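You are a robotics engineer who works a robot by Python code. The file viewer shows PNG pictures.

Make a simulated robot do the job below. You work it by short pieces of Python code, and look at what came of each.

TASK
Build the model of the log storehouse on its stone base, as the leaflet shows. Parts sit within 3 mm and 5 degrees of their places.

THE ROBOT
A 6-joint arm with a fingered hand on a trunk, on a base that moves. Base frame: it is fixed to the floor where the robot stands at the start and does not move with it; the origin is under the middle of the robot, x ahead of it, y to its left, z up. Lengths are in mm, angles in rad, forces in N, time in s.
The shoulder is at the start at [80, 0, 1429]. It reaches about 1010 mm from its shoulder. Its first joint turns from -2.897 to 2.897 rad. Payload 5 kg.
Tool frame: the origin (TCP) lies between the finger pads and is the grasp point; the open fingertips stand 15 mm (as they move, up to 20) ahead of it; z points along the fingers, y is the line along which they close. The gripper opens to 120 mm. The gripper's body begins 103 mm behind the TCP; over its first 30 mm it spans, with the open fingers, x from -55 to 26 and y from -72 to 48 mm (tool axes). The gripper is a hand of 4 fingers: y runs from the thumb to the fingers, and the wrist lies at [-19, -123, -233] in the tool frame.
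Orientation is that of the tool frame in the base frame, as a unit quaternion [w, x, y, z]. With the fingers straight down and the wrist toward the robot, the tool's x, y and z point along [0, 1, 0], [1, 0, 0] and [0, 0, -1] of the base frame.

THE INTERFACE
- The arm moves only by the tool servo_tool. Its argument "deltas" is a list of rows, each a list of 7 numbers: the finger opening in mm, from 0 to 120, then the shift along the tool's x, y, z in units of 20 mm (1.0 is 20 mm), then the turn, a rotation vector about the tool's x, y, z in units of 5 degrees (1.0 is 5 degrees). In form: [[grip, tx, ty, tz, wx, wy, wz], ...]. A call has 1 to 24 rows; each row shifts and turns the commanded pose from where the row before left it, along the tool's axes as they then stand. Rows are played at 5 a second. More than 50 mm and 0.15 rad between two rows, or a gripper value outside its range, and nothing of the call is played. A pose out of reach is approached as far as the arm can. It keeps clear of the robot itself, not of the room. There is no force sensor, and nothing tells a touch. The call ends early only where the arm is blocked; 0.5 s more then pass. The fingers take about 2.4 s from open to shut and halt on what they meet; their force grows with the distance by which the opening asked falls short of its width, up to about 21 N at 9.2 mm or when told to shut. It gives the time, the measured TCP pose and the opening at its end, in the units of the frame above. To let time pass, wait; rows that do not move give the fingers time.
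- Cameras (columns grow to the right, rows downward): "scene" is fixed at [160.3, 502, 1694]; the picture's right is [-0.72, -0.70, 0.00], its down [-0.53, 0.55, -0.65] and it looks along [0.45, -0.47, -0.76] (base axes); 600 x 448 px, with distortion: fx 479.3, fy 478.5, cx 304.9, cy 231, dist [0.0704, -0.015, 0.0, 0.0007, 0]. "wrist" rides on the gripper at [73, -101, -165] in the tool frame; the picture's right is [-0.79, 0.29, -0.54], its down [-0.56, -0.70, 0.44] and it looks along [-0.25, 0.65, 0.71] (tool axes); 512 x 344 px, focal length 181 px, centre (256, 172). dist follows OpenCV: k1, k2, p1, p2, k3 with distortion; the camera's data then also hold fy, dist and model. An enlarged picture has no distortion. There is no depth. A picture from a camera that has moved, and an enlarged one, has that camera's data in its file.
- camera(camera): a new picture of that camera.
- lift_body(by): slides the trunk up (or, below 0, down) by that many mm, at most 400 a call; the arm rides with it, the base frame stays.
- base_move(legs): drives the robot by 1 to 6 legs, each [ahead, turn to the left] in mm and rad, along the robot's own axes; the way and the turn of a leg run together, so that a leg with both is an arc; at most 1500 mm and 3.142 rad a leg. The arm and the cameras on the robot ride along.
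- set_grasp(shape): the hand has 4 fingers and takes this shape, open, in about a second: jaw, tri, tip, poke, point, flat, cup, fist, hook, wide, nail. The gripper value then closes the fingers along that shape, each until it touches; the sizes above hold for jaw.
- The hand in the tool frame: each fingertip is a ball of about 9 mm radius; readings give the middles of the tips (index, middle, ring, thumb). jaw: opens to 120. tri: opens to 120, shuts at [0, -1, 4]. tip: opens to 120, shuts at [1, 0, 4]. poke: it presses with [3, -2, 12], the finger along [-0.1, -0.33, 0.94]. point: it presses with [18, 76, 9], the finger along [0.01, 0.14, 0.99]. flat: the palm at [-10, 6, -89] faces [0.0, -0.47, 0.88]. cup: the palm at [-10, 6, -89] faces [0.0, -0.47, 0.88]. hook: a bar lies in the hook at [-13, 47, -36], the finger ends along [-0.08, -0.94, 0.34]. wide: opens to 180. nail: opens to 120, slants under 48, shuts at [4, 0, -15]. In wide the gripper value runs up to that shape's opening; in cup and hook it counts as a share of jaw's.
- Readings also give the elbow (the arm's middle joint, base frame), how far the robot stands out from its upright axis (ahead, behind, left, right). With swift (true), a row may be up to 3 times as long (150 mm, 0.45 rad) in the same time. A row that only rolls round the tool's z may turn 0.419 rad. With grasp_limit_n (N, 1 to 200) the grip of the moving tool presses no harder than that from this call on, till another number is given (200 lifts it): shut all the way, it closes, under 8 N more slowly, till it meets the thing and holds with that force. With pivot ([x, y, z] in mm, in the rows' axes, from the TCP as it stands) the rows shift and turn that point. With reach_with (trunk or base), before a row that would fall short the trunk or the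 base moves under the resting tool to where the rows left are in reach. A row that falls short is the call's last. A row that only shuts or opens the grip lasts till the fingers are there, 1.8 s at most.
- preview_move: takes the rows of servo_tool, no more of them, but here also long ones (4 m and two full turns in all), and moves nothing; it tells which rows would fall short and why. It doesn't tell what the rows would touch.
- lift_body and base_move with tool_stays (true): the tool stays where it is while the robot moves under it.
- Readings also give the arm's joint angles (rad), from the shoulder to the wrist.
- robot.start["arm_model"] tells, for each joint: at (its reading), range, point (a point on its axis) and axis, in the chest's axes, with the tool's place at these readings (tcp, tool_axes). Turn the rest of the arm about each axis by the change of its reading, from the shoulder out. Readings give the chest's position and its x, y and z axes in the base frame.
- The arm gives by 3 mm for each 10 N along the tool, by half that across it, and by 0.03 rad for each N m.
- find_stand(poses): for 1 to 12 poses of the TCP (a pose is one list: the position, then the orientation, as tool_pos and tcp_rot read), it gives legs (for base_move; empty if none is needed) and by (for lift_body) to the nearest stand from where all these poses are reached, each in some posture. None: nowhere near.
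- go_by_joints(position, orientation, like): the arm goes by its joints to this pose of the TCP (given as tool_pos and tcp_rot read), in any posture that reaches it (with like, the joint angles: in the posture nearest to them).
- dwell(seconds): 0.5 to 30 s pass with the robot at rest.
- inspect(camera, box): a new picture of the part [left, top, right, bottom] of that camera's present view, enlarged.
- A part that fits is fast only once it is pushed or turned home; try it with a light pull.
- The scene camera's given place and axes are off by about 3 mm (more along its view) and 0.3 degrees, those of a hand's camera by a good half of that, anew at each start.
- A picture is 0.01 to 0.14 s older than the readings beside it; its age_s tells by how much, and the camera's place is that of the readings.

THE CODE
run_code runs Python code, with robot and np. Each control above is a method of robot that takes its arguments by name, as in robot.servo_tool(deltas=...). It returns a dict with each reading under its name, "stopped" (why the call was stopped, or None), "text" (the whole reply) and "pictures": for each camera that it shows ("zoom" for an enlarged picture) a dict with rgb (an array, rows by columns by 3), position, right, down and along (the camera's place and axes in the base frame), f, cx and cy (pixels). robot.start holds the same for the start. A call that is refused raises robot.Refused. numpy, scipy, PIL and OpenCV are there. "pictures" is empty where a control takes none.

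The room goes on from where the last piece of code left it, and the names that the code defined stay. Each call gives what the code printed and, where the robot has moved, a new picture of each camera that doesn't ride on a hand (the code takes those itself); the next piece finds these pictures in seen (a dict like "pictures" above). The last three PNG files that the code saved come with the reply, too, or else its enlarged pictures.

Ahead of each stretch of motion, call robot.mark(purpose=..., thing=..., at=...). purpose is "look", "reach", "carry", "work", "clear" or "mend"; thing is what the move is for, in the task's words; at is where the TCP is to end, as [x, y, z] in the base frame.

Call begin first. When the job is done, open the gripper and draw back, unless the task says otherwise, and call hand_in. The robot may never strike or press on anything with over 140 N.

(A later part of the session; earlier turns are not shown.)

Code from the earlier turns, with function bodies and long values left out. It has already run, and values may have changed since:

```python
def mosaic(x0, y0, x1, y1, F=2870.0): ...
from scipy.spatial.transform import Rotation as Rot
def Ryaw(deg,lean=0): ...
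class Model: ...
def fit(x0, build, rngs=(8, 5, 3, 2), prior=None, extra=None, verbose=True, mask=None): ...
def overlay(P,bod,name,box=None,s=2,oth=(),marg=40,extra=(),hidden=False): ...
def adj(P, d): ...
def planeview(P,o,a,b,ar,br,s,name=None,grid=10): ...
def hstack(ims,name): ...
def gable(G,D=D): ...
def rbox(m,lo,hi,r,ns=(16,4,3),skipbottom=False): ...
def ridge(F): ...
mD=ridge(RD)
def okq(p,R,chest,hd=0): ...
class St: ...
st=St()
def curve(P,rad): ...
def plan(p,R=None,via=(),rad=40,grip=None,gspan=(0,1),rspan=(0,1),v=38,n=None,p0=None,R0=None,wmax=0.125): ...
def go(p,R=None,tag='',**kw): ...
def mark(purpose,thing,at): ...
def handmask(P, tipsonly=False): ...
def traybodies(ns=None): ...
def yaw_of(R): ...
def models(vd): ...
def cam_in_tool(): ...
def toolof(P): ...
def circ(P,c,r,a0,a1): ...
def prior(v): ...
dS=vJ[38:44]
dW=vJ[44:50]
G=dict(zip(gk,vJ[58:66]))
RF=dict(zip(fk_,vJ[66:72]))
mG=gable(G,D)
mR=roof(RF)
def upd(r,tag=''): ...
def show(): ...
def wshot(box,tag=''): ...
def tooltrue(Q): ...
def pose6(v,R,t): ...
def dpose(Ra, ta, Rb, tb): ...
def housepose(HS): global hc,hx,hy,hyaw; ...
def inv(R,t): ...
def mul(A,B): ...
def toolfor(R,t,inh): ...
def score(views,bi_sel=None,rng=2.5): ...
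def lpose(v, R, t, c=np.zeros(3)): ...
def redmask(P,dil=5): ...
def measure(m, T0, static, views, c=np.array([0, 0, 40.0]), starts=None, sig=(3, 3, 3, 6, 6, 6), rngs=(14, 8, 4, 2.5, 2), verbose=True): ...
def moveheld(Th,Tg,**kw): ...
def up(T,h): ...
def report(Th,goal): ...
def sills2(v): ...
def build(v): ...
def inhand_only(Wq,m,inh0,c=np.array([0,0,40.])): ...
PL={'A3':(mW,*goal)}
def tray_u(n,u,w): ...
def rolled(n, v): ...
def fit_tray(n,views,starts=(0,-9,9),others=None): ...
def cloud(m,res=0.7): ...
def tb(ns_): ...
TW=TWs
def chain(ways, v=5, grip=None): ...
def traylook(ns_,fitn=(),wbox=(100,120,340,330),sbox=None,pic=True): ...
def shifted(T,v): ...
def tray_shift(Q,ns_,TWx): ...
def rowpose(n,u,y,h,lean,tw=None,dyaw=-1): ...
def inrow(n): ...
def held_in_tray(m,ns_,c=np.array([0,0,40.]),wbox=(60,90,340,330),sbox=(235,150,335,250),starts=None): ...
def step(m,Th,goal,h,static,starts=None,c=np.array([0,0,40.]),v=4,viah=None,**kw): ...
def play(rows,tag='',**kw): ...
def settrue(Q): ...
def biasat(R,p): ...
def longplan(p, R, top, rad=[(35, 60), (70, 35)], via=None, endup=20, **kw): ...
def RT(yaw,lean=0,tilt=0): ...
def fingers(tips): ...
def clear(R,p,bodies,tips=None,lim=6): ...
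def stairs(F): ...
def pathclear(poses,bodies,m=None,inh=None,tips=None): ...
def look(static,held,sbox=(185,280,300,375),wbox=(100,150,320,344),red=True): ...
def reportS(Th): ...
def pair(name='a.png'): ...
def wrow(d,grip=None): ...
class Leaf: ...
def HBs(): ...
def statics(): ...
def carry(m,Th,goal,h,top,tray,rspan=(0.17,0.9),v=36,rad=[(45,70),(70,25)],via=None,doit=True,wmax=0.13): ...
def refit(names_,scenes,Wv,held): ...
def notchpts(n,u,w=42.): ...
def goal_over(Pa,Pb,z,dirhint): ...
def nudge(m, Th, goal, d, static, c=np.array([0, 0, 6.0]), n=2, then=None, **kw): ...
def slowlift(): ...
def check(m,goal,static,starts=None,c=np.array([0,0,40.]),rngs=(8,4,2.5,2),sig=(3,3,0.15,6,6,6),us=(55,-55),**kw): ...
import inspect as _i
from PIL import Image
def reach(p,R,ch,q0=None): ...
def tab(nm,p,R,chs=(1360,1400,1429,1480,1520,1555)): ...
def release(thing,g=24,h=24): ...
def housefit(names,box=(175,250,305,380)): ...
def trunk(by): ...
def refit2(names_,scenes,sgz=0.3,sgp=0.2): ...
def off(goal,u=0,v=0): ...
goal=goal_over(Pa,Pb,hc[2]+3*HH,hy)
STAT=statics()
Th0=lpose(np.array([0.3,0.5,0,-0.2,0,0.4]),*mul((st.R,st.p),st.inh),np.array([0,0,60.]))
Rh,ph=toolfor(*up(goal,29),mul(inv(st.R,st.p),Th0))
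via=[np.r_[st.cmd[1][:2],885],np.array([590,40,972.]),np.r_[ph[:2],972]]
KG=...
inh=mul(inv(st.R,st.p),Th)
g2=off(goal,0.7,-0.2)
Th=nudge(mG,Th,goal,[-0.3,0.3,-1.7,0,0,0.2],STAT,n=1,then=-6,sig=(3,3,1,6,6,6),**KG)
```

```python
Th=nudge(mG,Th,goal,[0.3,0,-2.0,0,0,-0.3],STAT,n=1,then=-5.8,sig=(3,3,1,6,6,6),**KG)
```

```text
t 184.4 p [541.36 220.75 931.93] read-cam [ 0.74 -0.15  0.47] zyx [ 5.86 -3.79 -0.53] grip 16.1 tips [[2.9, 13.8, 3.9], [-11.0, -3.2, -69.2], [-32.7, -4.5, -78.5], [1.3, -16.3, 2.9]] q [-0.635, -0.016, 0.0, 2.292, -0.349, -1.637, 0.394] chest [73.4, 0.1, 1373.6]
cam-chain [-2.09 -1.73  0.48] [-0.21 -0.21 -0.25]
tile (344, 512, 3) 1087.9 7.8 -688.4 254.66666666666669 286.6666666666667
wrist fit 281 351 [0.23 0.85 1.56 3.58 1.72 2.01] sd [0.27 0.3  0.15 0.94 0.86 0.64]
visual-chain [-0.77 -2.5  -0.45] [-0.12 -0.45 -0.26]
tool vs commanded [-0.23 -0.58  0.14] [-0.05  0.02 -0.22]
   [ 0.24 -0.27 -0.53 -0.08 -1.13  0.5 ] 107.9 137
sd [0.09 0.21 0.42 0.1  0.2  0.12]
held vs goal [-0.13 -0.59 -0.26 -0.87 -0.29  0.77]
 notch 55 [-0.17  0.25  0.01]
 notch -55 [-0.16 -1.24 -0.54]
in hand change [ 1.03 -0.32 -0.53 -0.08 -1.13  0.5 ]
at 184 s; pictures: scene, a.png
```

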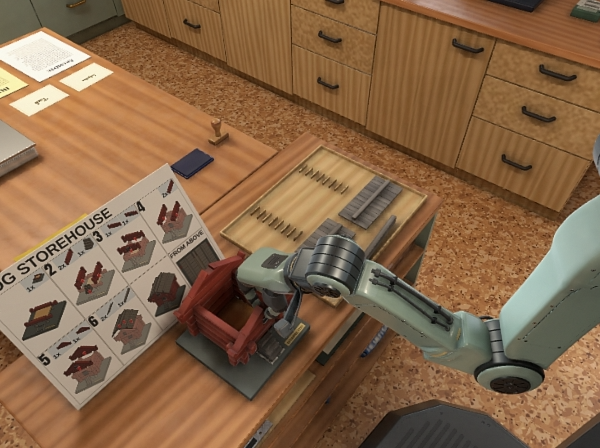

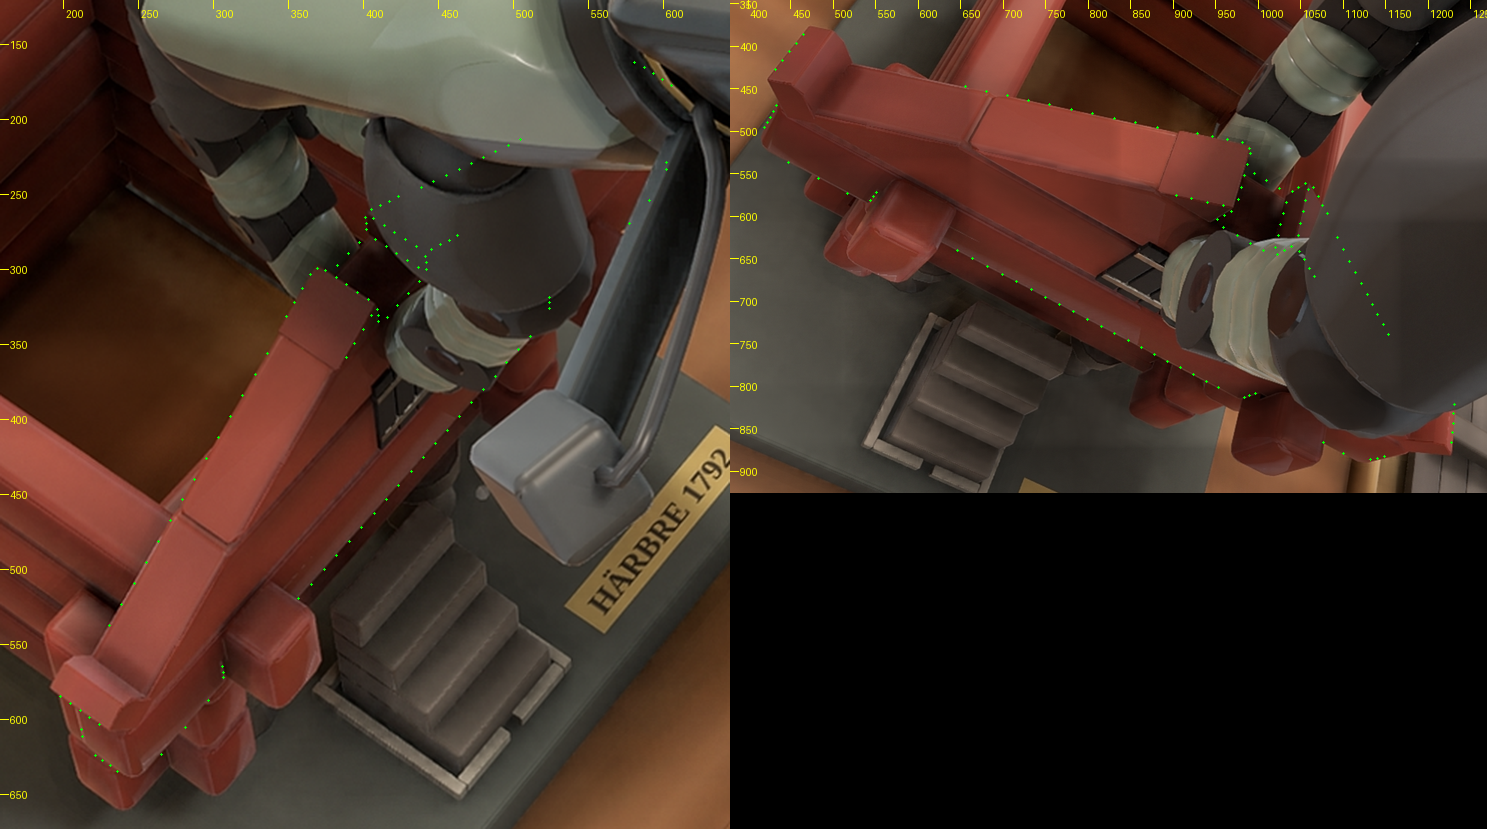

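```python
PL['G1']=(mG,Th[0],np.r_[Th[1][:2],goal[1][2]])
def big(cam,box,name,s=2):
    a=robot.inspect(camera=cam,box=box)['pictures']['zoom']['rgb']; im=Image.fromarray(a); im.resize((int(im.width*s),int(im.height*s)),Image.LANCZOS).save(name)
big('scene',[92,295,152,352],'z1.png',2.4)
big('scene',[170,235,232,300],'z2.png',2.4)
big('scene',[135,262,200,330],'z3.png',2.4)
print(mR.P.min(0),mR.P.max(0),mD.P.min(0),mD.P.max(0))
```

```text
[-92.45 -43.46  -3.6 ] [92.45 43.46  9.07] [-89.92  -4.09   2.61] [89.92  4.09 22.52]
at 184 s; pictures: z1.png, z2.png, z3.png
```

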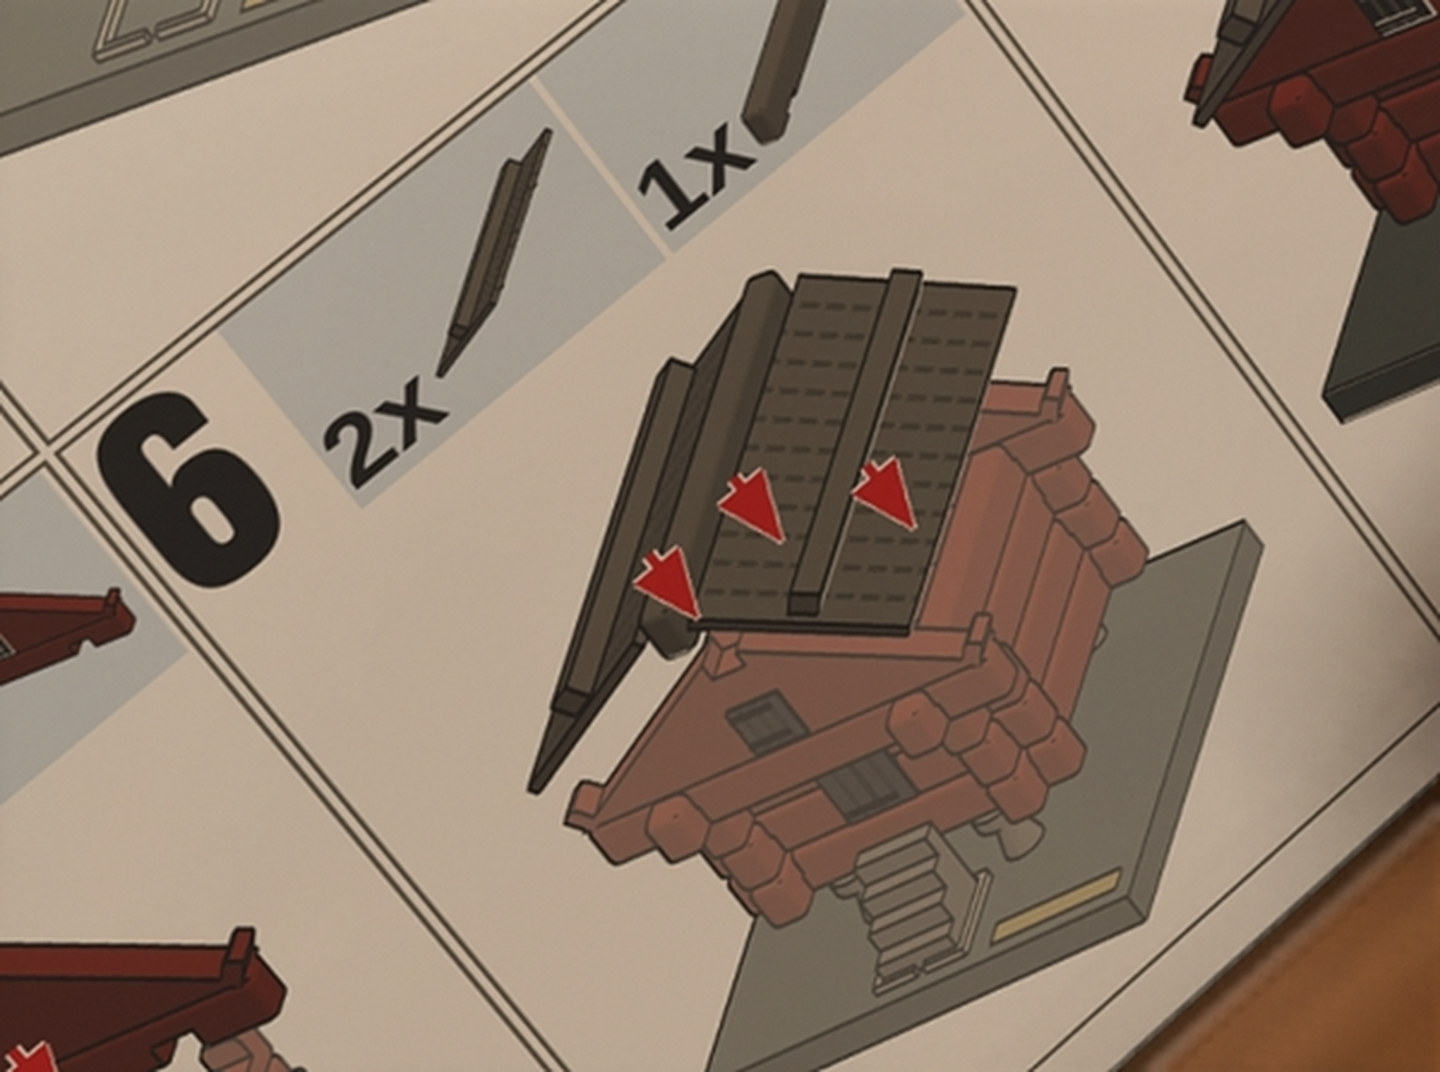

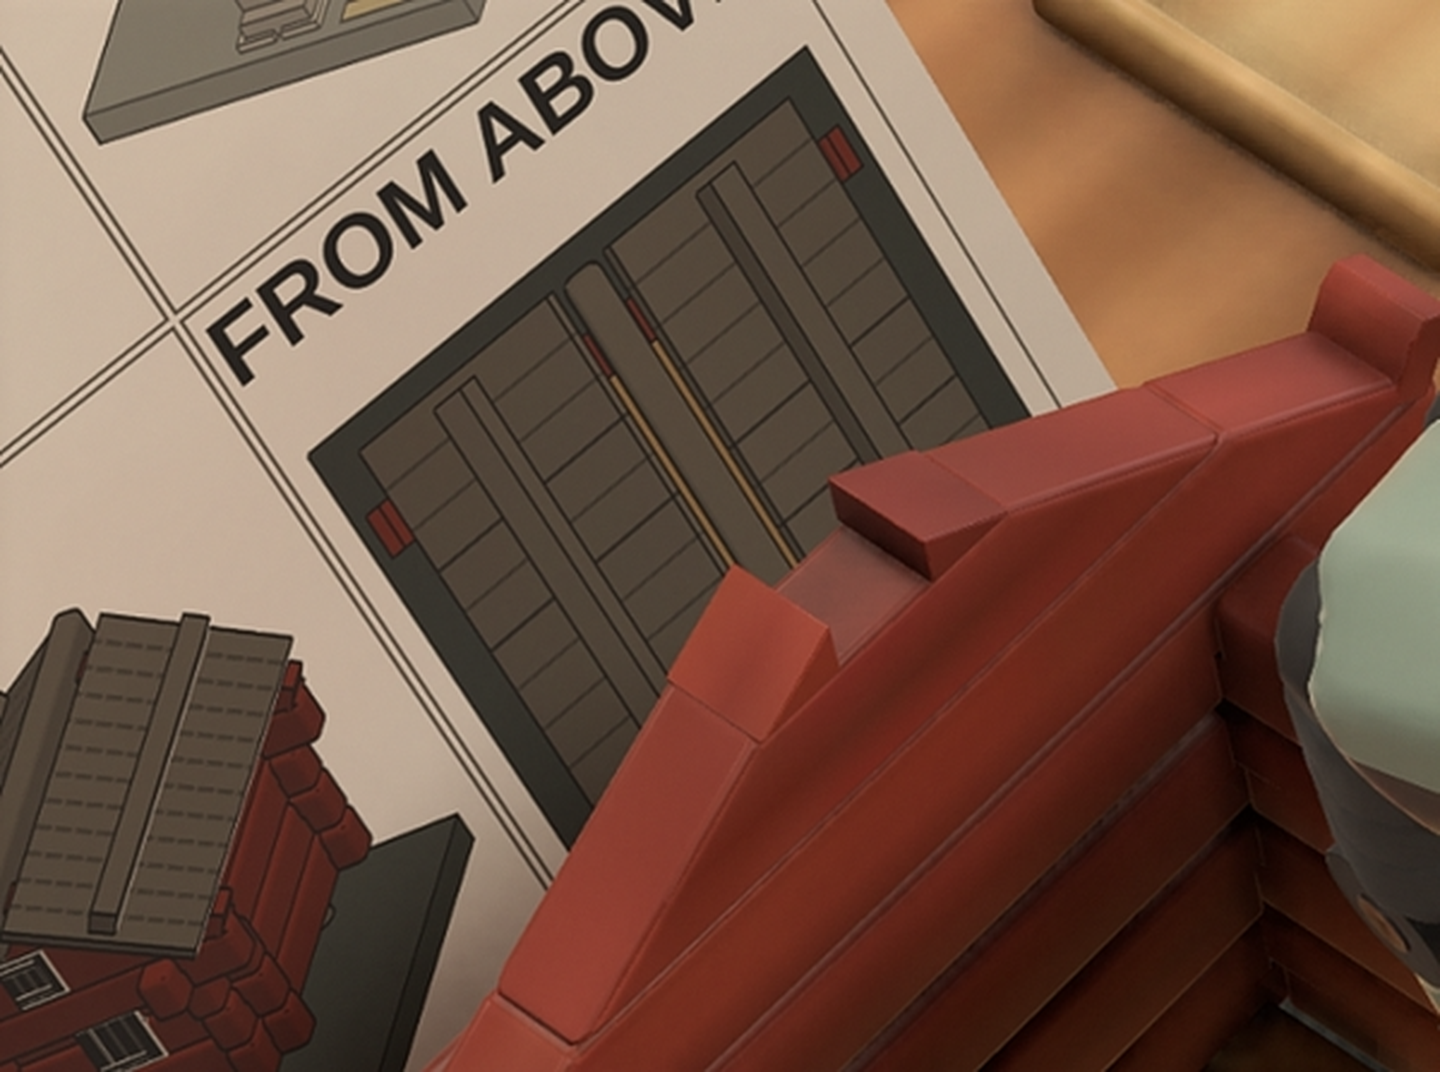

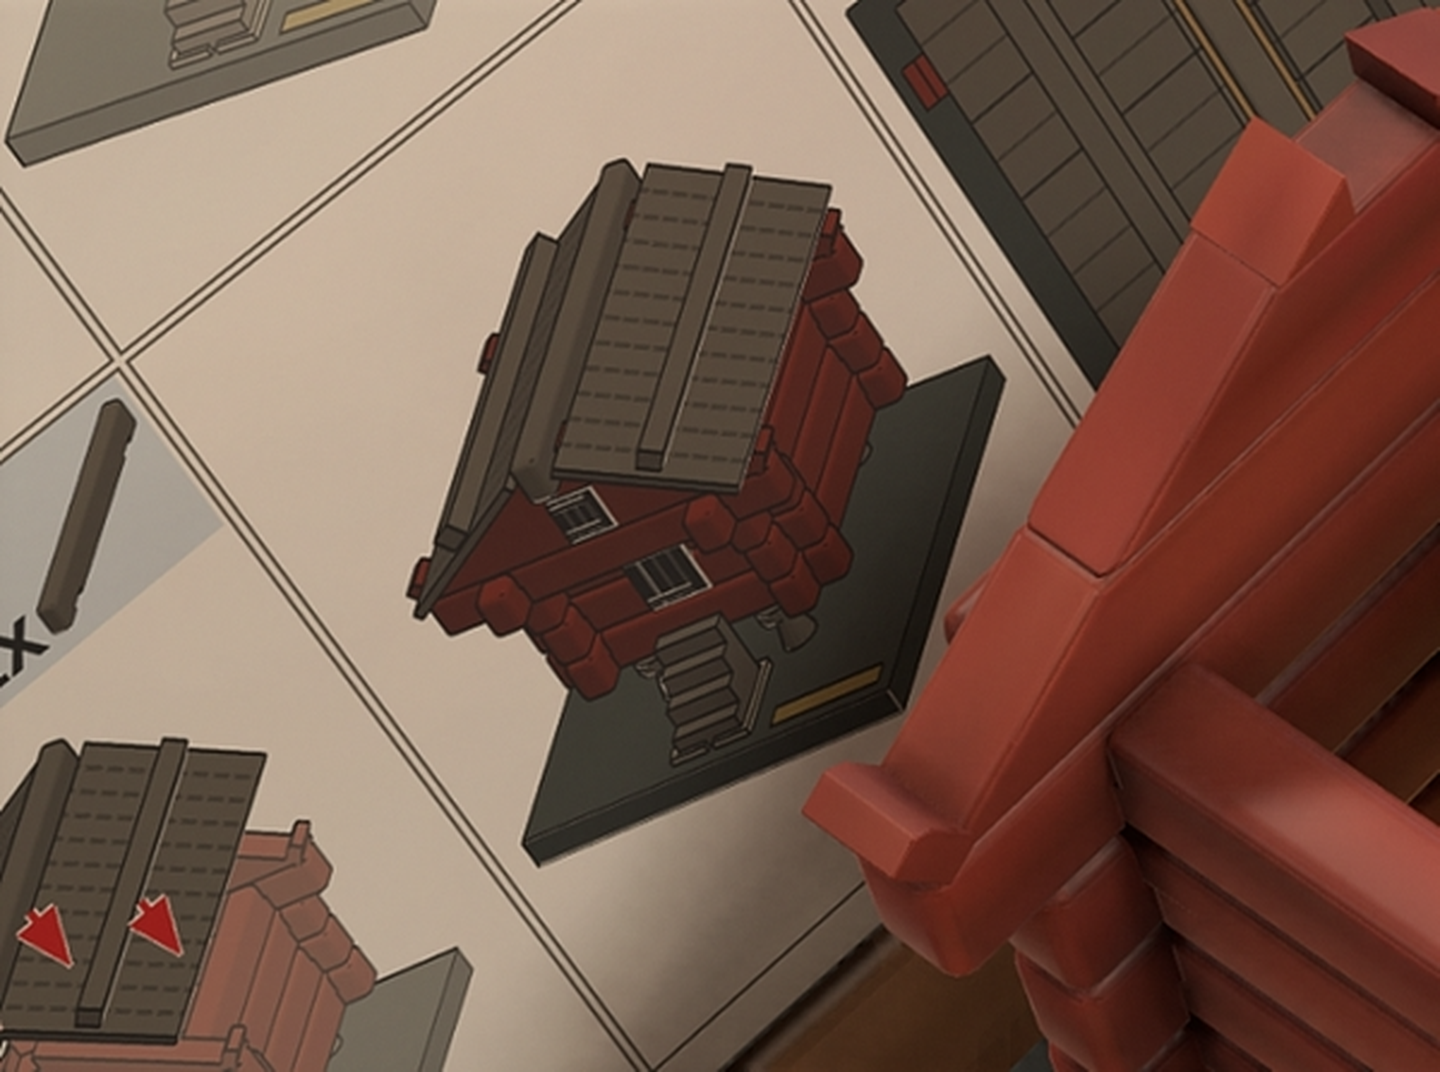

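```python
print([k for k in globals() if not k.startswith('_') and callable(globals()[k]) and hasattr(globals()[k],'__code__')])
for k in ['G','GP','Gd','DG','RP','DR','DD']:
    if k in globals(): print(k,globals()[k])
print([a for a in dir(mG) if not a.startswith('__')])
```

```text
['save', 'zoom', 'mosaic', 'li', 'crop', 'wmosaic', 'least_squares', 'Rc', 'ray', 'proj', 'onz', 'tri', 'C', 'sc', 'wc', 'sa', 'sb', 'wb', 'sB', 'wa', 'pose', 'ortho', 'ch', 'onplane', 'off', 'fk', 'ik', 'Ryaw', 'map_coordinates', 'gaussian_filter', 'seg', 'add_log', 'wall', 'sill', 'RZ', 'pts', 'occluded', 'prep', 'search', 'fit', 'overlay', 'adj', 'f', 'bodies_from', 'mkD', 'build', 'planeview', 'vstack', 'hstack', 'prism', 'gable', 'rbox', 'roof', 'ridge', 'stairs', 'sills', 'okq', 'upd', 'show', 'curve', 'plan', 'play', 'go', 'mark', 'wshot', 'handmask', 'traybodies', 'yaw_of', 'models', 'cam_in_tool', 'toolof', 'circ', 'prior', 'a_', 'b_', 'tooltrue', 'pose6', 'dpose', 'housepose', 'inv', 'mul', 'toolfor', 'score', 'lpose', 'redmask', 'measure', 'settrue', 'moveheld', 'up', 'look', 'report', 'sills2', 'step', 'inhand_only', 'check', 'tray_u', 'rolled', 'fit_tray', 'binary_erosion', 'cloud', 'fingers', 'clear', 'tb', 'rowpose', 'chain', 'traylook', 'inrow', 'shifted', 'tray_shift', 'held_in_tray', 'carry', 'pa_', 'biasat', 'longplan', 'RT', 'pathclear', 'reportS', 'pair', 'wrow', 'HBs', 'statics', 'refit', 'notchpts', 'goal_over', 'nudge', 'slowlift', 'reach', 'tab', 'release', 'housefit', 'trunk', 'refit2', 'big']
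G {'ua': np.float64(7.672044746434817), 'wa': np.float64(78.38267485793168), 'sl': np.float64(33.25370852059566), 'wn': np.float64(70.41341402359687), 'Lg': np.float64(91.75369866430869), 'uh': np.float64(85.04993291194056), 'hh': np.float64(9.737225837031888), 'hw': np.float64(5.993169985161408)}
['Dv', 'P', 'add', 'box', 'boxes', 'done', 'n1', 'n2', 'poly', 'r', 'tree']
at 184 s; pictures: none, as the robot has not moved
```

```python
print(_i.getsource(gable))
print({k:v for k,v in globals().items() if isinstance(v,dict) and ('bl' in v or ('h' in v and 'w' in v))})
Wv=st.Wv
Rg,tg=Th
planeview(Wv,tg+Rg[:,1]*7.9,Rg[:,0],Rg[:,2],(55,105),(5,55),20,'z1.png',grid=5)
SG=adj(mosaic(165,280,215,335),dS); m_,Rg,tg=PL['G2']
planeview(SG,tg+Rg[:,1]*7.9,Rg[:,0],Rg[:,2],(55,105),(5,55),20,'z2.png',grid=5)
hstack(['z1.png','z2.png'],'z3.png') if False else None
```

```text
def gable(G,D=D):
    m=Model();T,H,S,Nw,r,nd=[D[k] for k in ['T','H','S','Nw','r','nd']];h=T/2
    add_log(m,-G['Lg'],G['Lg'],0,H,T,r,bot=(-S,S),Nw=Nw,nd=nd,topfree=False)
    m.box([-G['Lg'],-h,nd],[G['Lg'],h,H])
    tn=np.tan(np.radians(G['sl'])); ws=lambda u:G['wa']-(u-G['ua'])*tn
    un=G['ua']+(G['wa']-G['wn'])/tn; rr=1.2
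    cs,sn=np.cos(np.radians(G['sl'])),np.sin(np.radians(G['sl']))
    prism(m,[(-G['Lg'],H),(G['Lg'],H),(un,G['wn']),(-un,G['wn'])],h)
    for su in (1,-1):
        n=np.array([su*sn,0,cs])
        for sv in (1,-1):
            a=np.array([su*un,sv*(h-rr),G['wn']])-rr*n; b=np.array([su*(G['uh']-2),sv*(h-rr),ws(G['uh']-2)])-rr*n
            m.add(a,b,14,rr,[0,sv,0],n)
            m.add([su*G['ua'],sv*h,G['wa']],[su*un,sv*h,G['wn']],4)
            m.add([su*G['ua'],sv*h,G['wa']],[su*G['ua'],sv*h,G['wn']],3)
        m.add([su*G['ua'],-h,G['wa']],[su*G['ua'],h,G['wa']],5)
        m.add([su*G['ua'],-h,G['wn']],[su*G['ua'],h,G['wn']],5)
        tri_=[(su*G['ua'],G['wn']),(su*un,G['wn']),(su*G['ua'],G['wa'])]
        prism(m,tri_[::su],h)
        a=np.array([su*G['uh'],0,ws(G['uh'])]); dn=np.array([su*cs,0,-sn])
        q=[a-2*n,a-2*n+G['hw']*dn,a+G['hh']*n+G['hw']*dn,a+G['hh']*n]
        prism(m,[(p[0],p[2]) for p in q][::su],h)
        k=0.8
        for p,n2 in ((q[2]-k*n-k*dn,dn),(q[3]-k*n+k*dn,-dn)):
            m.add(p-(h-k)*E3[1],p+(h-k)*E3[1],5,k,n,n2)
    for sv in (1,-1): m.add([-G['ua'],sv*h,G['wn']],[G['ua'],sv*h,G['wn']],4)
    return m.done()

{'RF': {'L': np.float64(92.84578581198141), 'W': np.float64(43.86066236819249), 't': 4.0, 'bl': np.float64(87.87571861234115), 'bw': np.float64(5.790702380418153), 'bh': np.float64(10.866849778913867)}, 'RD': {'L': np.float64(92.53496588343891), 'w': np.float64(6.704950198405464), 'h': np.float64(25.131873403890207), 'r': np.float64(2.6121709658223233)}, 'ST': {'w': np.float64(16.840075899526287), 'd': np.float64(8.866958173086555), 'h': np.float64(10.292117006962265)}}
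at 184 s; pictures: z1.png, z2.png
```

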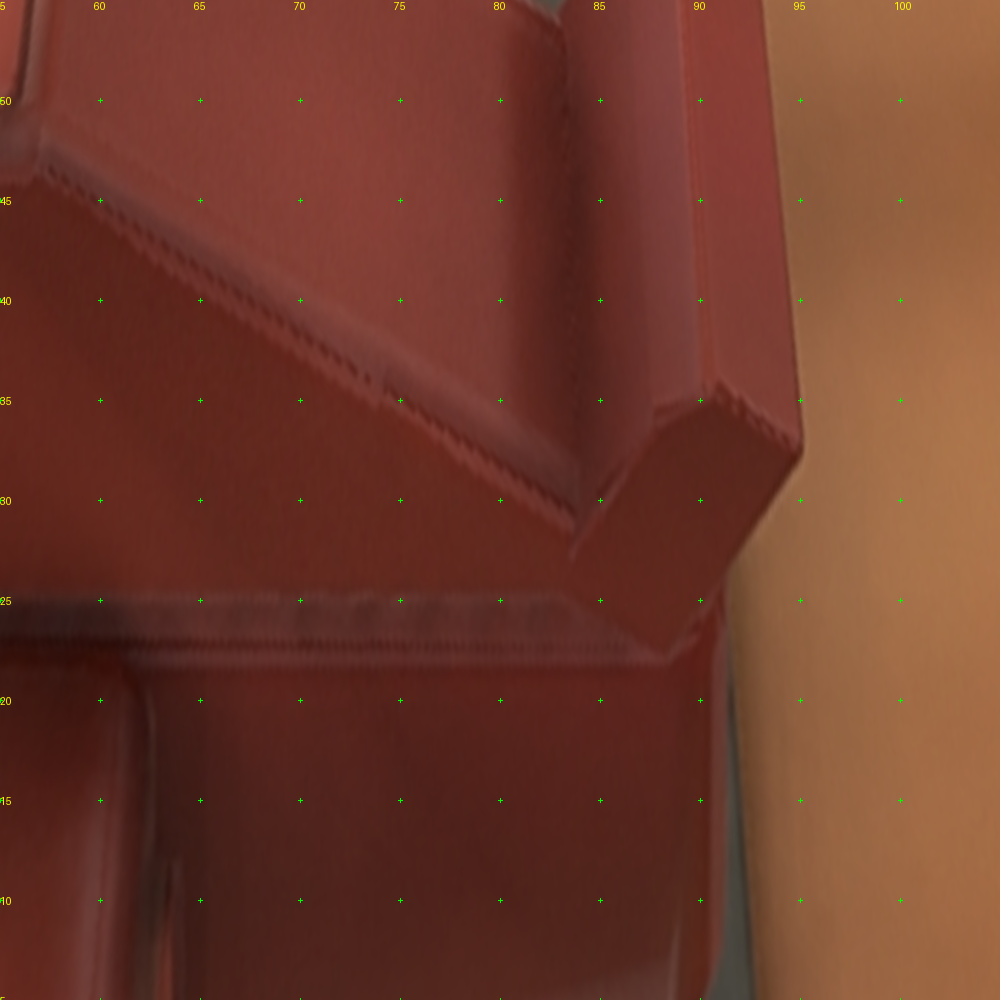

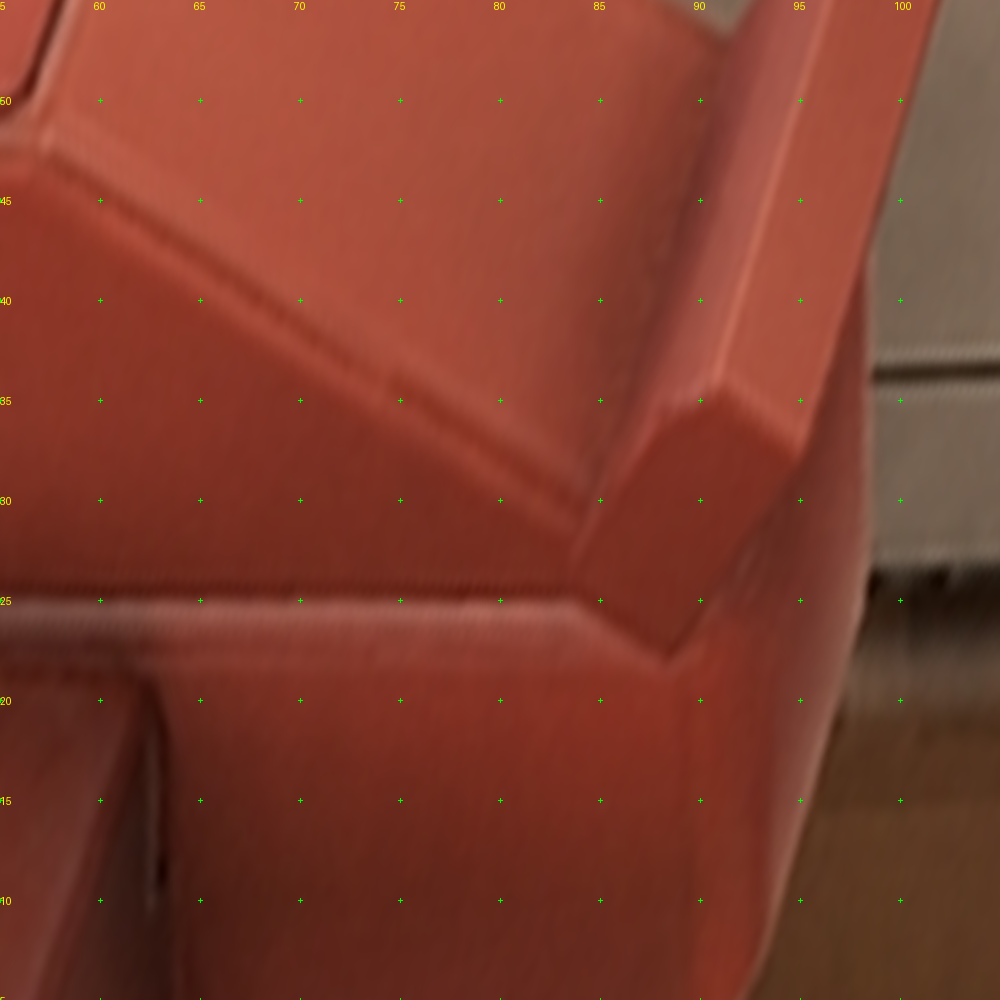

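```python
SL=np.radians(33.0); NS=70.1; SHK=55.1
def roofgoal(side):
    dn=np.array([side*np.cos(SL),0,-np.sin(SL)]); n=np.array([side*np.sin(SL),0,np.cos(SL)])
    q=dn*(SHK-RF['W'])+n*(NS+RF['t'])
    Pf=PL['G1'][2]+PL['G1'][1]@q; Pb=PL['G2'][2]+PL['G2'][1]@q
    x=(Pf-Pb); L=np.linalg.norm(x); x/=L
    z=PL['G1'][1]@n+PL['G2'][1]@n; z-=x*(z@x); z/=np.linalg.norm(z)
    print('gable distance',round(L,2))
    return np.stack([x,np.cross(z,x),z],1),(Pf+Pb)/2
def ridgegoal(nd=4):
    q=np.array([0,0,G['wn']]); Pf=PL['G1'][2]+PL['G1'][1]@q; Pb=PL['G2'][2]+PL['G2'][1]@q
    x=(Pf-Pb); L=np.linalg.norm(x); x/=L; z=np.array([0,0,1.]); z-=x*(z@x); z/=np.linalg.norm(z); print('gable distance',round(L,2))
    return np.stack([x,np.cross(z,x),z],1),(Pf+Pb)/2-z*nd
Rp,pp=rowpose('R1',0,0,9.3,-4,dyaw=-1.5); inhR=mul(inv(Rp,pp),TW['R1'])
chs=(1380,1420,1460,1500,1540)
for side in (1,-1):
    g=roofgoal(side); print(g[1])
    for h in (0,45):
        R_,p_=toolfor(*up(g,h),inhR); tab(f'side {side} h{h}',p_,R_,chs)
    g2=(g[0]@np.diag([-1,-1,1.]),g[1]); R_,p_=toolfor(*up(g2,30),inhR); tab(f'side {side} rev',p_,R_,chs)
g=ridgegoal(); tab('ridge',g[1]+[0,0,25+30],Ryaw(96,-4),chs)
```

```text
gable distance 136.3
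[601.84 281.4  923.14]
side 1 h0 [602. 289. 934.]
    1380 11.0 [-0.57  0.52  0.    1.6   0.14 -2.01 -1.06]
    1420 0.0 [-0.57  0.5   0.    1.53  0.13 -1.95 -1.07]
    1460 0.0 [-0.57  0.47  0.    1.46  0.13 -1.85 -1.09]
    1500 0.0 [-0.57  0.45  0.    1.37  0.12 -1.75 -1.1 ]
    1540 0.0 [-0.57  0.44  0.    1.27  0.12 -1.64 -1.11]
side 1 h45 [602. 289. 979.]
    1380 37.3 [-0.56  0.52  0.    1.7   0.14 -2.01 -1.04]
    1420 14.0 [-0.57  0.52  0.    1.61  0.14 -2.01 -1.05]
    1460 0.0 [-0.57  0.5   0.    1.54  0.13 -1.97 -1.07]
    1500 0.0 [-0.57  0.47  0.    1.47  0.13 -1.87 -1.08]
    1540 0.0 [-0.57  0.45  0.    1.38  0.13 -1.76 -1.1 ]
side 1 rev [599. 288. 964.]
    1380 87.7 [-0.95  0.52  0.    1.2  -1.34 -2.01  1.64]
    1420 30.4 [-0.91  1.07  0.    0.03 -0.89 -2.01  2.34]
    1460 9.5 [-0.92  1.03  0.    0.03 -0.86 -2.01  2.39]
    1500 18.0 [-0.92  0.92  0.    0.18 -0.87 -2.01  2.37]
    1540 31.5 [-0.93  0.87  0.    0.21 -0.85 -1.94  2.4 ]
gable distance 135.11
[615.12 182.72 922.92]
side -1 h0 [618. 176. 934.]
    1380 0.0 [ 0.11  0.35  0.    1.43  1.34 -1.85 -1.41]
    1420 0.0 [ 0.11  0.35  0.    1.32  1.31 -1.82 -1.53]
    1460 0.0 [ 0.11  0.36  0.    1.19  1.28 -1.79 -1.65]
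    1500 0.0 [ 0.11  0.38  0.    1.03  1.26 -1.75 -1.78]
    1540 0.0 [ 0.11  0.43  0.    0.82  1.23 -1.7  -1.93]
side -1 h45 [618. 176. 979.]
    1380 0.0 [ 0.11  0.37  0.    1.53  1.38 -1.88 -1.29]
    1420 0.0 [ 0.11  0.36  0.    1.44  1.34 -1.86 -1.4 ]
    1460 0.0 [ 0.11  0.35  0.    1.33  1.31 -1.83 -1.51]
    1500 0.0 [ 0.11  0.36  0.    1.21  1.28 -1.8  -1.63]
    1540 0.0 [ 0.11  0.38  0.    1.05  1.26 -1.76 -1.76]
side -1 rev [615. 175. 963.]
    1380 67.9 [-0.35  0.22  0.    2.04 -0.15 -2.01  1.7 ]
    1420 48.5 [-0.35  0.23  0.    1.95 -0.14 -2.01  1.71]
    1460 28.2 [-0.35  0.25  0.    1.84 -0.14 -2.01  1.73]
    1500 6.9 [-0.36  0.27  0.    1.73 -0.14 -2.01  1.74]
    1540 0.0 [-0.36  0.26  0.    1.63 -0.14 -1.93  1.76]
gable distance 135.95
ridge [608. 232. 988.]
    1380 1.4 [-0.19  0.44  0.    1.81  0.81 -2.01 -1.03]
    1420 0.0 [-0.19  0.4   0.    1.75  0.78 -1.94 -1.11]
    1460 0.0 [-0.19  0.36  0.    1.69  0.75 -1.87 -1.19]
    1500 0.0 [-0.19  0.33  0.    1.61  0.73 -1.79 -1.26]
    1540 0.0 [-0.19  0.31  0.    1.52  0.72 -1.71 -1.34]
at 184 s; pictures: none, as the robot has not moved
```

```python
def traylook2(ns_,fitn=(),wbox=(60,100,400,344),sbox=None,pic=True,extra=()):
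    P=wshot(wbox); P['k']=1.4
    ref=[n for n in ns_ if n not in fitn]
    w=fit(dW,lambda w:[(adj(P,w),traybodies(ref)+list(extra),traybodies(list(fitn)) if fitn else [])],rngs=(14,7,3,2),prior=lambda w:(w-dW)/np.array([2,2,2,3,3,3.])); print('cam',w-dW,fit.sd)
    Wv=adj(P,w); settrue(Wv); print('tool vs commanded',st.p-st.pred[1],np.degrees(Rot.from_matrix(st.R@st.pred[0].T).as_rotvec()))
    st.Wv=Wv
    if pic: overlay(Wv,traybodies(ns_)+list(extra),'a.png',box=[0,0,Wv['rgb'].shape[1],Wv['rgb'].shape[0]],s=0.8)
    return Wv
rest=['R1','R2','RD']
Rh,ph=rowpose('R1',0,0,9.3+24,-4,dyaw=-1.5)
release('gable with hatch (step 5)',g=27,h=28)
mark('reach','first roof plate (step 6)',rowpose('R1',0,0,9.3,-4)[1])
rows=longplan(ph,Rh,972,via=[np.r_[st.cmd[1][:2],976],np.r_[ph[:2]+[-15,40],935]],rad=[(12,60),(100,70)],v=38,grip=24)
o=pathclear(plan.poses,{**HBs(),**tb(rest)}); print(o)
if min(o.values(),default=99)>4:
    play(rows,'to R1'); st.pred=st.next
    Wv=traylook2(rest)
    print(inrow('R1'))
    SH=housefit(['A2','B2','G2','G1'],box=(165,230,320,380))
```

```text
t 186.5 p [543.05 220.06 959.23] read-cam [ 0.65 -0.56 -1.23] zyx [ 5.85 -3.79 -0.45] grip 26.2 tips [[1.3, 22.4, 5.3], [-11.2, -5.1, -55.8], [-32.9, -8.5, -64.7], [0.1, -22.0, 3.4]] q [-0.632, 0.031, 0.0, 2.335, -0.349, -1.719, 0.361] chest [73.5, 0.2, 1373.6]
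cam-chain [-0.62 -2.37 -0.22] [-0.13 -0.2  -0.25]
14 every row is in reach bias [-0.82 -3.43  1.9 ]
{'i-G1': 18.2, 't-G1': 11.8, 't-R1': 14.5, 'i-R1': 19.7}
t 189.8 p [645.87 -53.03 807.13] read-cam [-0.07 -0.77  0.87] zyx [ 5.22 -3.95  0.1 ] grip 22.9 tips [[1.2, 20.8, 5.1], [-11.2, -5.1, -55.8], [-33.0, -7.6, -65.6], [0.3, -22.3, 2.5]] q [0.239, -0.019, 0.0, 1.894, 0.23, -1.196, -0.335] chest [73.4, -0.1, 1373.6]
cam-chain [-4.21 -0.92  3.54] [-0.23 -0.02 -0.13]
tile (344, 512, 3) 1087.9 -352.3 -688.4 314.6666666666667 286.6666666666667
n 191 rms 0.43 per view [(0, 0, 65), (0, 1, 87), (0, 2, 33)]
cam [ 1.02 -0.5   0.05 -1.06 -3.5   1.29] [0.22 0.32 0.16 1.36 0.94 0.59]
visual-chain [-3.96 -0.94  3.82] [-0.08  0.14 -0.11]
tool vs commanded [-3.14  2.49  1.92] [ 0.25  0.21 -0.  ]
[ 2.85 -2.84 35.23]
n 408 rms 0.35 per view [(0, 0, 76), (0, 1, 69), (0, 2, 118), (0, 3, 115)]
[0. 0. 0. 0. 0. 0.]
A2 [-0.02  0.05  0.04  0.02  0.11  0.12] sd [0.19 0.11 0.29 0.17 0.13 0.07]
B2 [-0.05  0.5  -0.   -0.07 -0.    0.42] sd [0.23 0.15 0.29 0.2  0.16 0.11]
G2 [ 0.02  0.    0.06 -0.    0.03  0.04] sd [0.15 0.18 0.28 0.1  0.1  0.09]
G1 [ 0.09  0.26  0.06  1.    0.24 -0.32] sd [0.15 0.13 0.28 0.1  0.1  0.08]
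A3 0.45 55.11 0.06 [-171.87    0.33   -0.22]
A1 0.68 -55.69 -0.03 [-172.13    0.11    0.27]
ST -89.55 -1.1 -25.6 [7.83 0.   0.  ]
B1 54.31 0.04 24.18 [97.37  0.09 -0.34]
B3 -55.99 -0.45 23.9 [97.38  0.05  0.31]
A2 -0.27 54.69 47.69 [-171.4     0.28   -0.1 ]
B2 -1.48 -55.22 47.6 [-171.56    0.07   -0.61]
G2 54.41 -0.47 71.54 [97.36  0.06  0.09]
G1 -80.82 -0.92 71.46 [97.69 -0.05  0.13]
at 190 s; pictures: scene, a.png, z1.png
```

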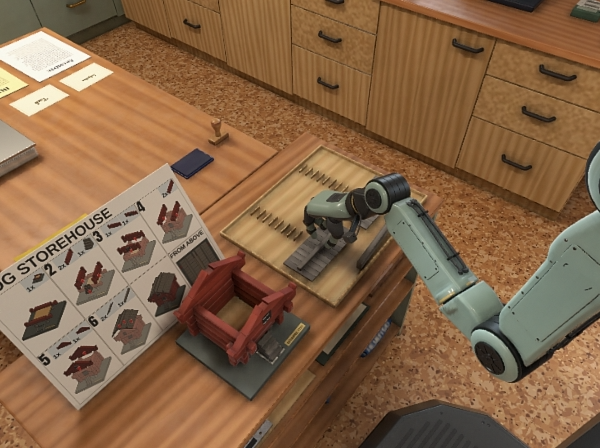

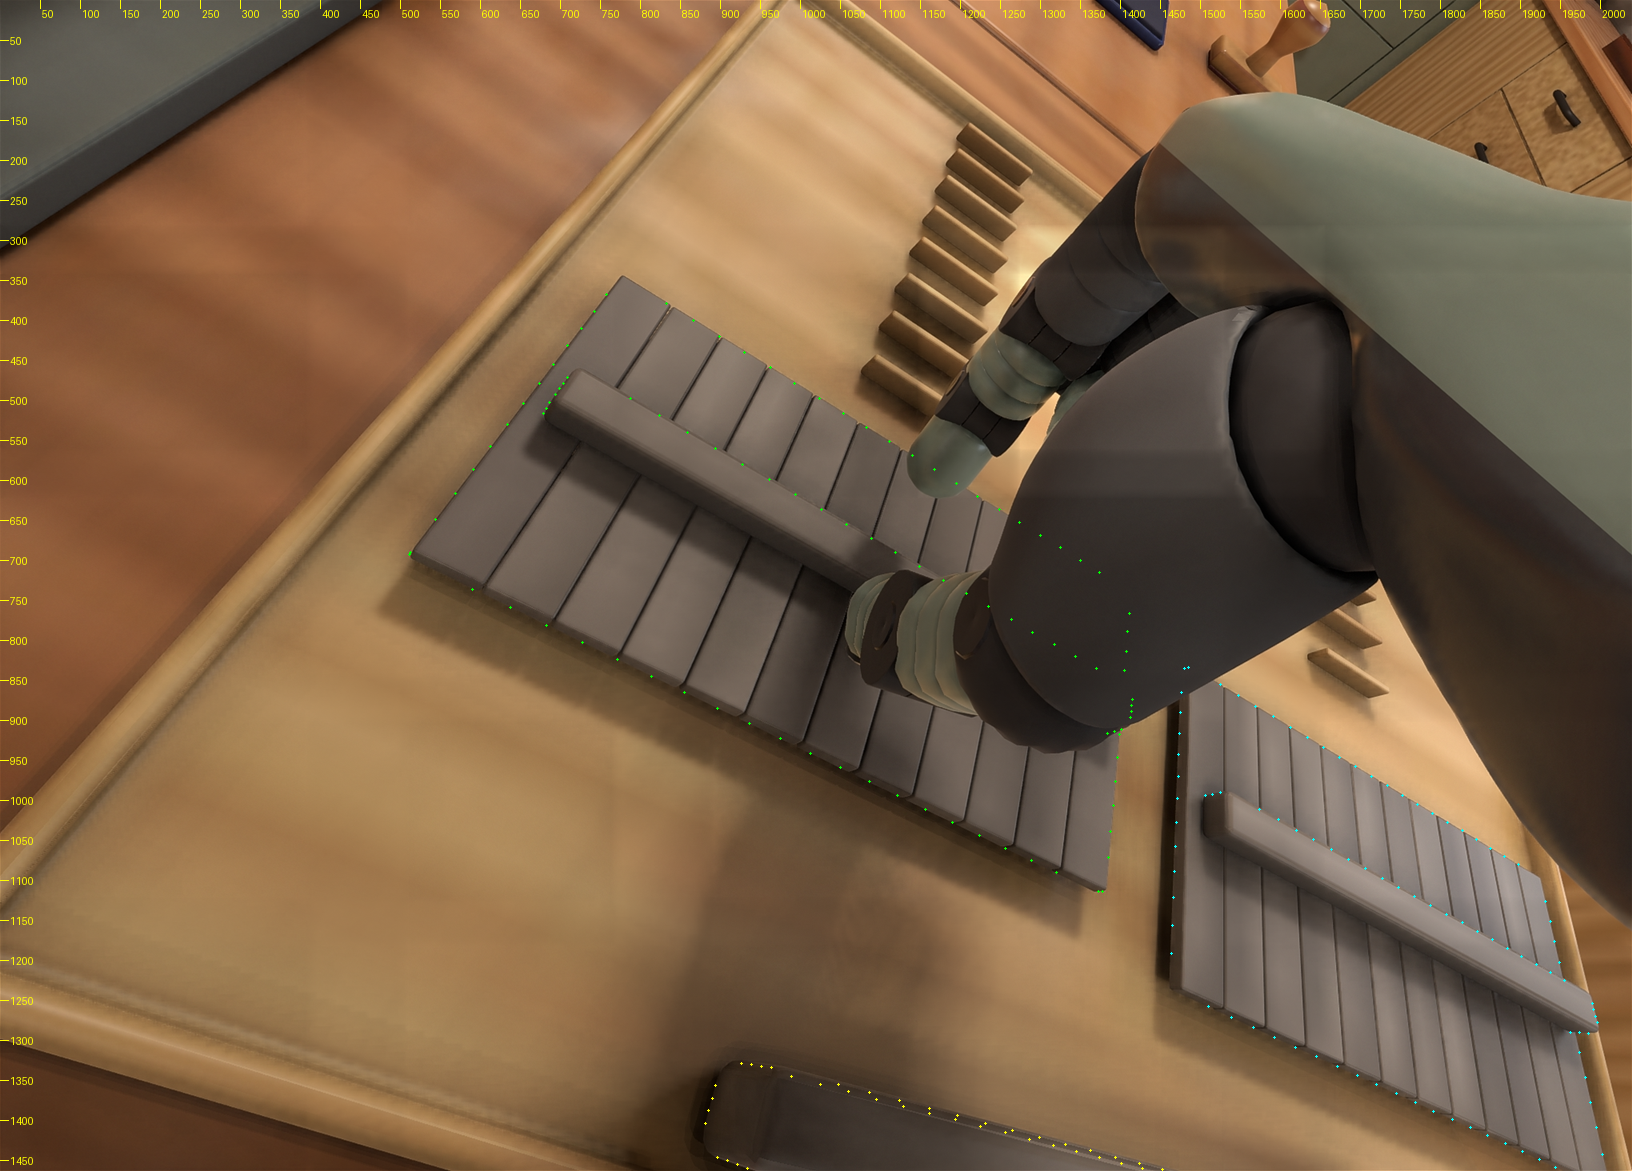

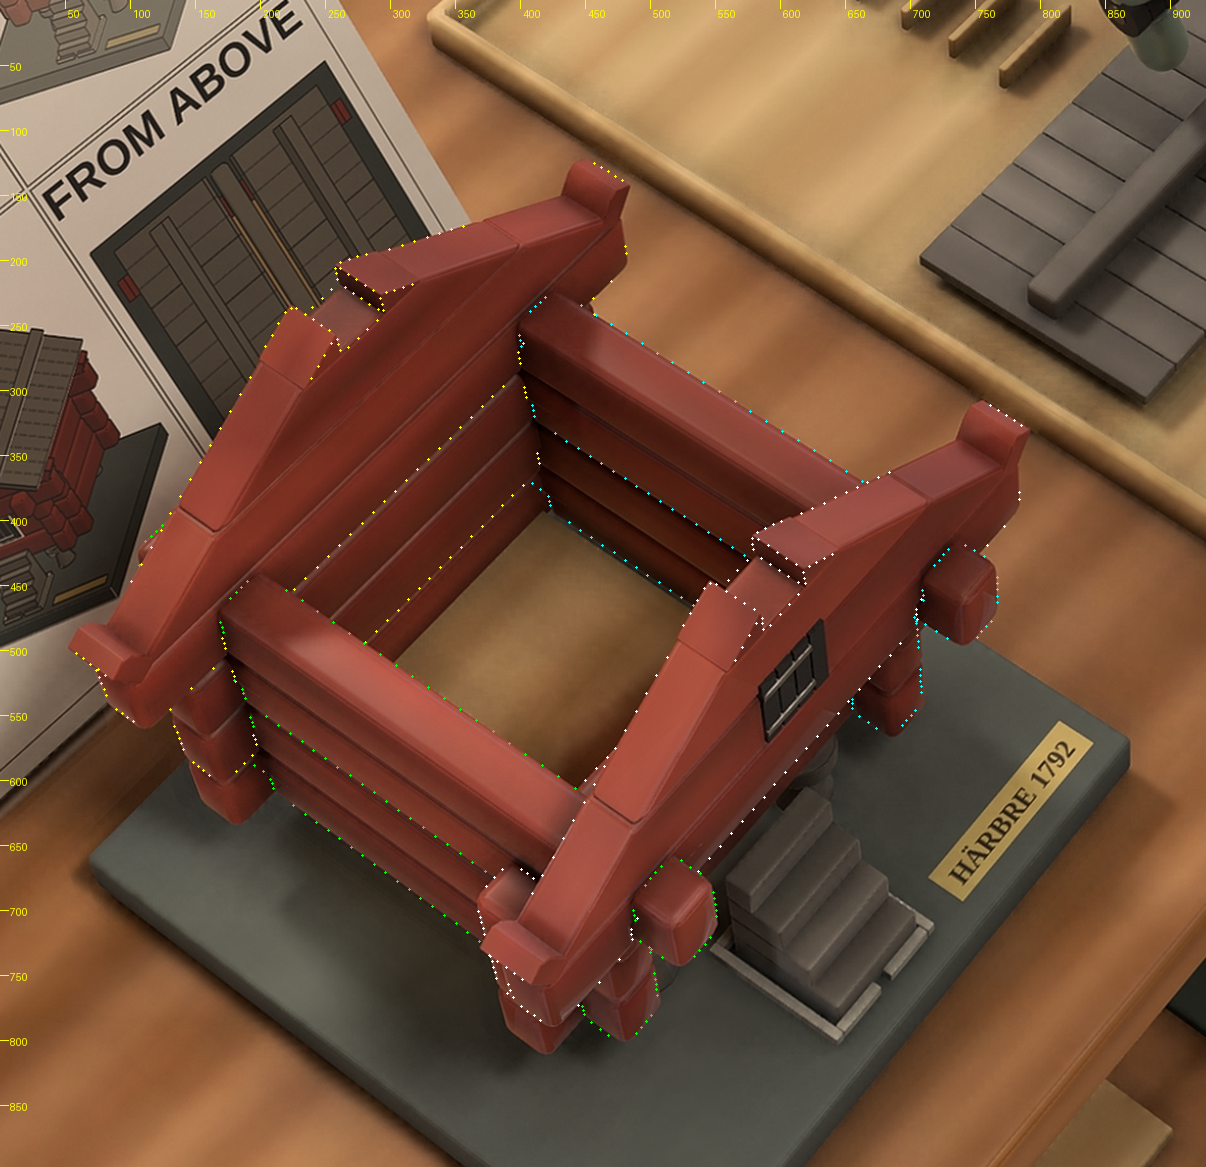

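```python
Sv=adj(mosaic(275,165,410,290),dS)
keys=['L','W','t','bl','bw','bh']
def roof2(F,bo=0):
    m=Model(); rbox(m,[-F['L'],-F['W'],-F['t']],[F['L'],F['W'],0],0.4,(30,18,2))
    rbox(m,[-F['bl'],-F['bw']+bo,-2],[F['bl'],F['bw']+bo,F['bh']],1.8,(30,4,3),True)
    return m.done()
Wv=st.Wv
_c={}
def bb(v):
    key=tuple(v[15:22])
    if key not in _c:
        F={k:RF[k]+v[15+i] for i,k in enumerate(keys)}; _c[key]=roof2(F,v[21])
    m=_c[key]
    B=[(m,*lpose(np.array([v[6],v[7],v[8],0,0,v[9]]),*TW['R1'])),(m,*lpose(np.array([v[10],v[11],v[8],0,0,v[12]]),*TW['R2'])),(mD,*lpose(np.array([v[13],v[14],0,0,0,v[22]]),*TW['RD']))]
    return [(adj(Wv,v[:6]),B,[]),(Sv,B,[])]
sg=np.r_[2,2,2,3,3,3,1,1,0.7,1,1,1,1,1,1,1,1,1,1,1,1,1,1]
v=fit(np.zeros(23),bb,rngs=(4,3,2),prior=lambda v:v/sg*0.7)
print(v[:6]); print('R1',v[6:10],'R2',v[10:13],'RD',v[13:15],v[22]); print(dict(zip(keys+['bo'],v[15:22].round(2))), fit.sd[15:22])
B=bb(v)
overlay(B[0][0],B[0][1],'z1.png',box=[450,300,1250,850],s=1.8)
overlay(B[1][0],B[1][1],'z2.png',box=[0,0,Sv['rgb'].shape[1],Sv['rgb'].shape[0]],s=1.5)
```

```text
n 493 rms 0.34 per view [(0, 0, 93), (0, 1, 126), (0, 2, 23), (1, 0, 109), (1, 1, 71), (1, 2, 48)]
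[-0.16 -0.1  -0.03 -0.32 -0.26 -0.89]
R1 [ 0.15 -0.03  0.2   0.01] R2 [ 0.25 -0.07  0.12] RD [ 0.1  -0.02] -0.015806065048682632
{'L': np.float64(-0.02), 'W': np.float64(0.01), 't': np.float64(0.58), 'bl': np.float64(-0.02), 'bw': np.float64(-0.11), 'bh': np.float64(-0.05), 'bo': np.float64(0.18)} [0.14 0.09 0.29 0.16 0.13 0.26 0.15]
at 190 s; pictures: z1.png, z2.png
```

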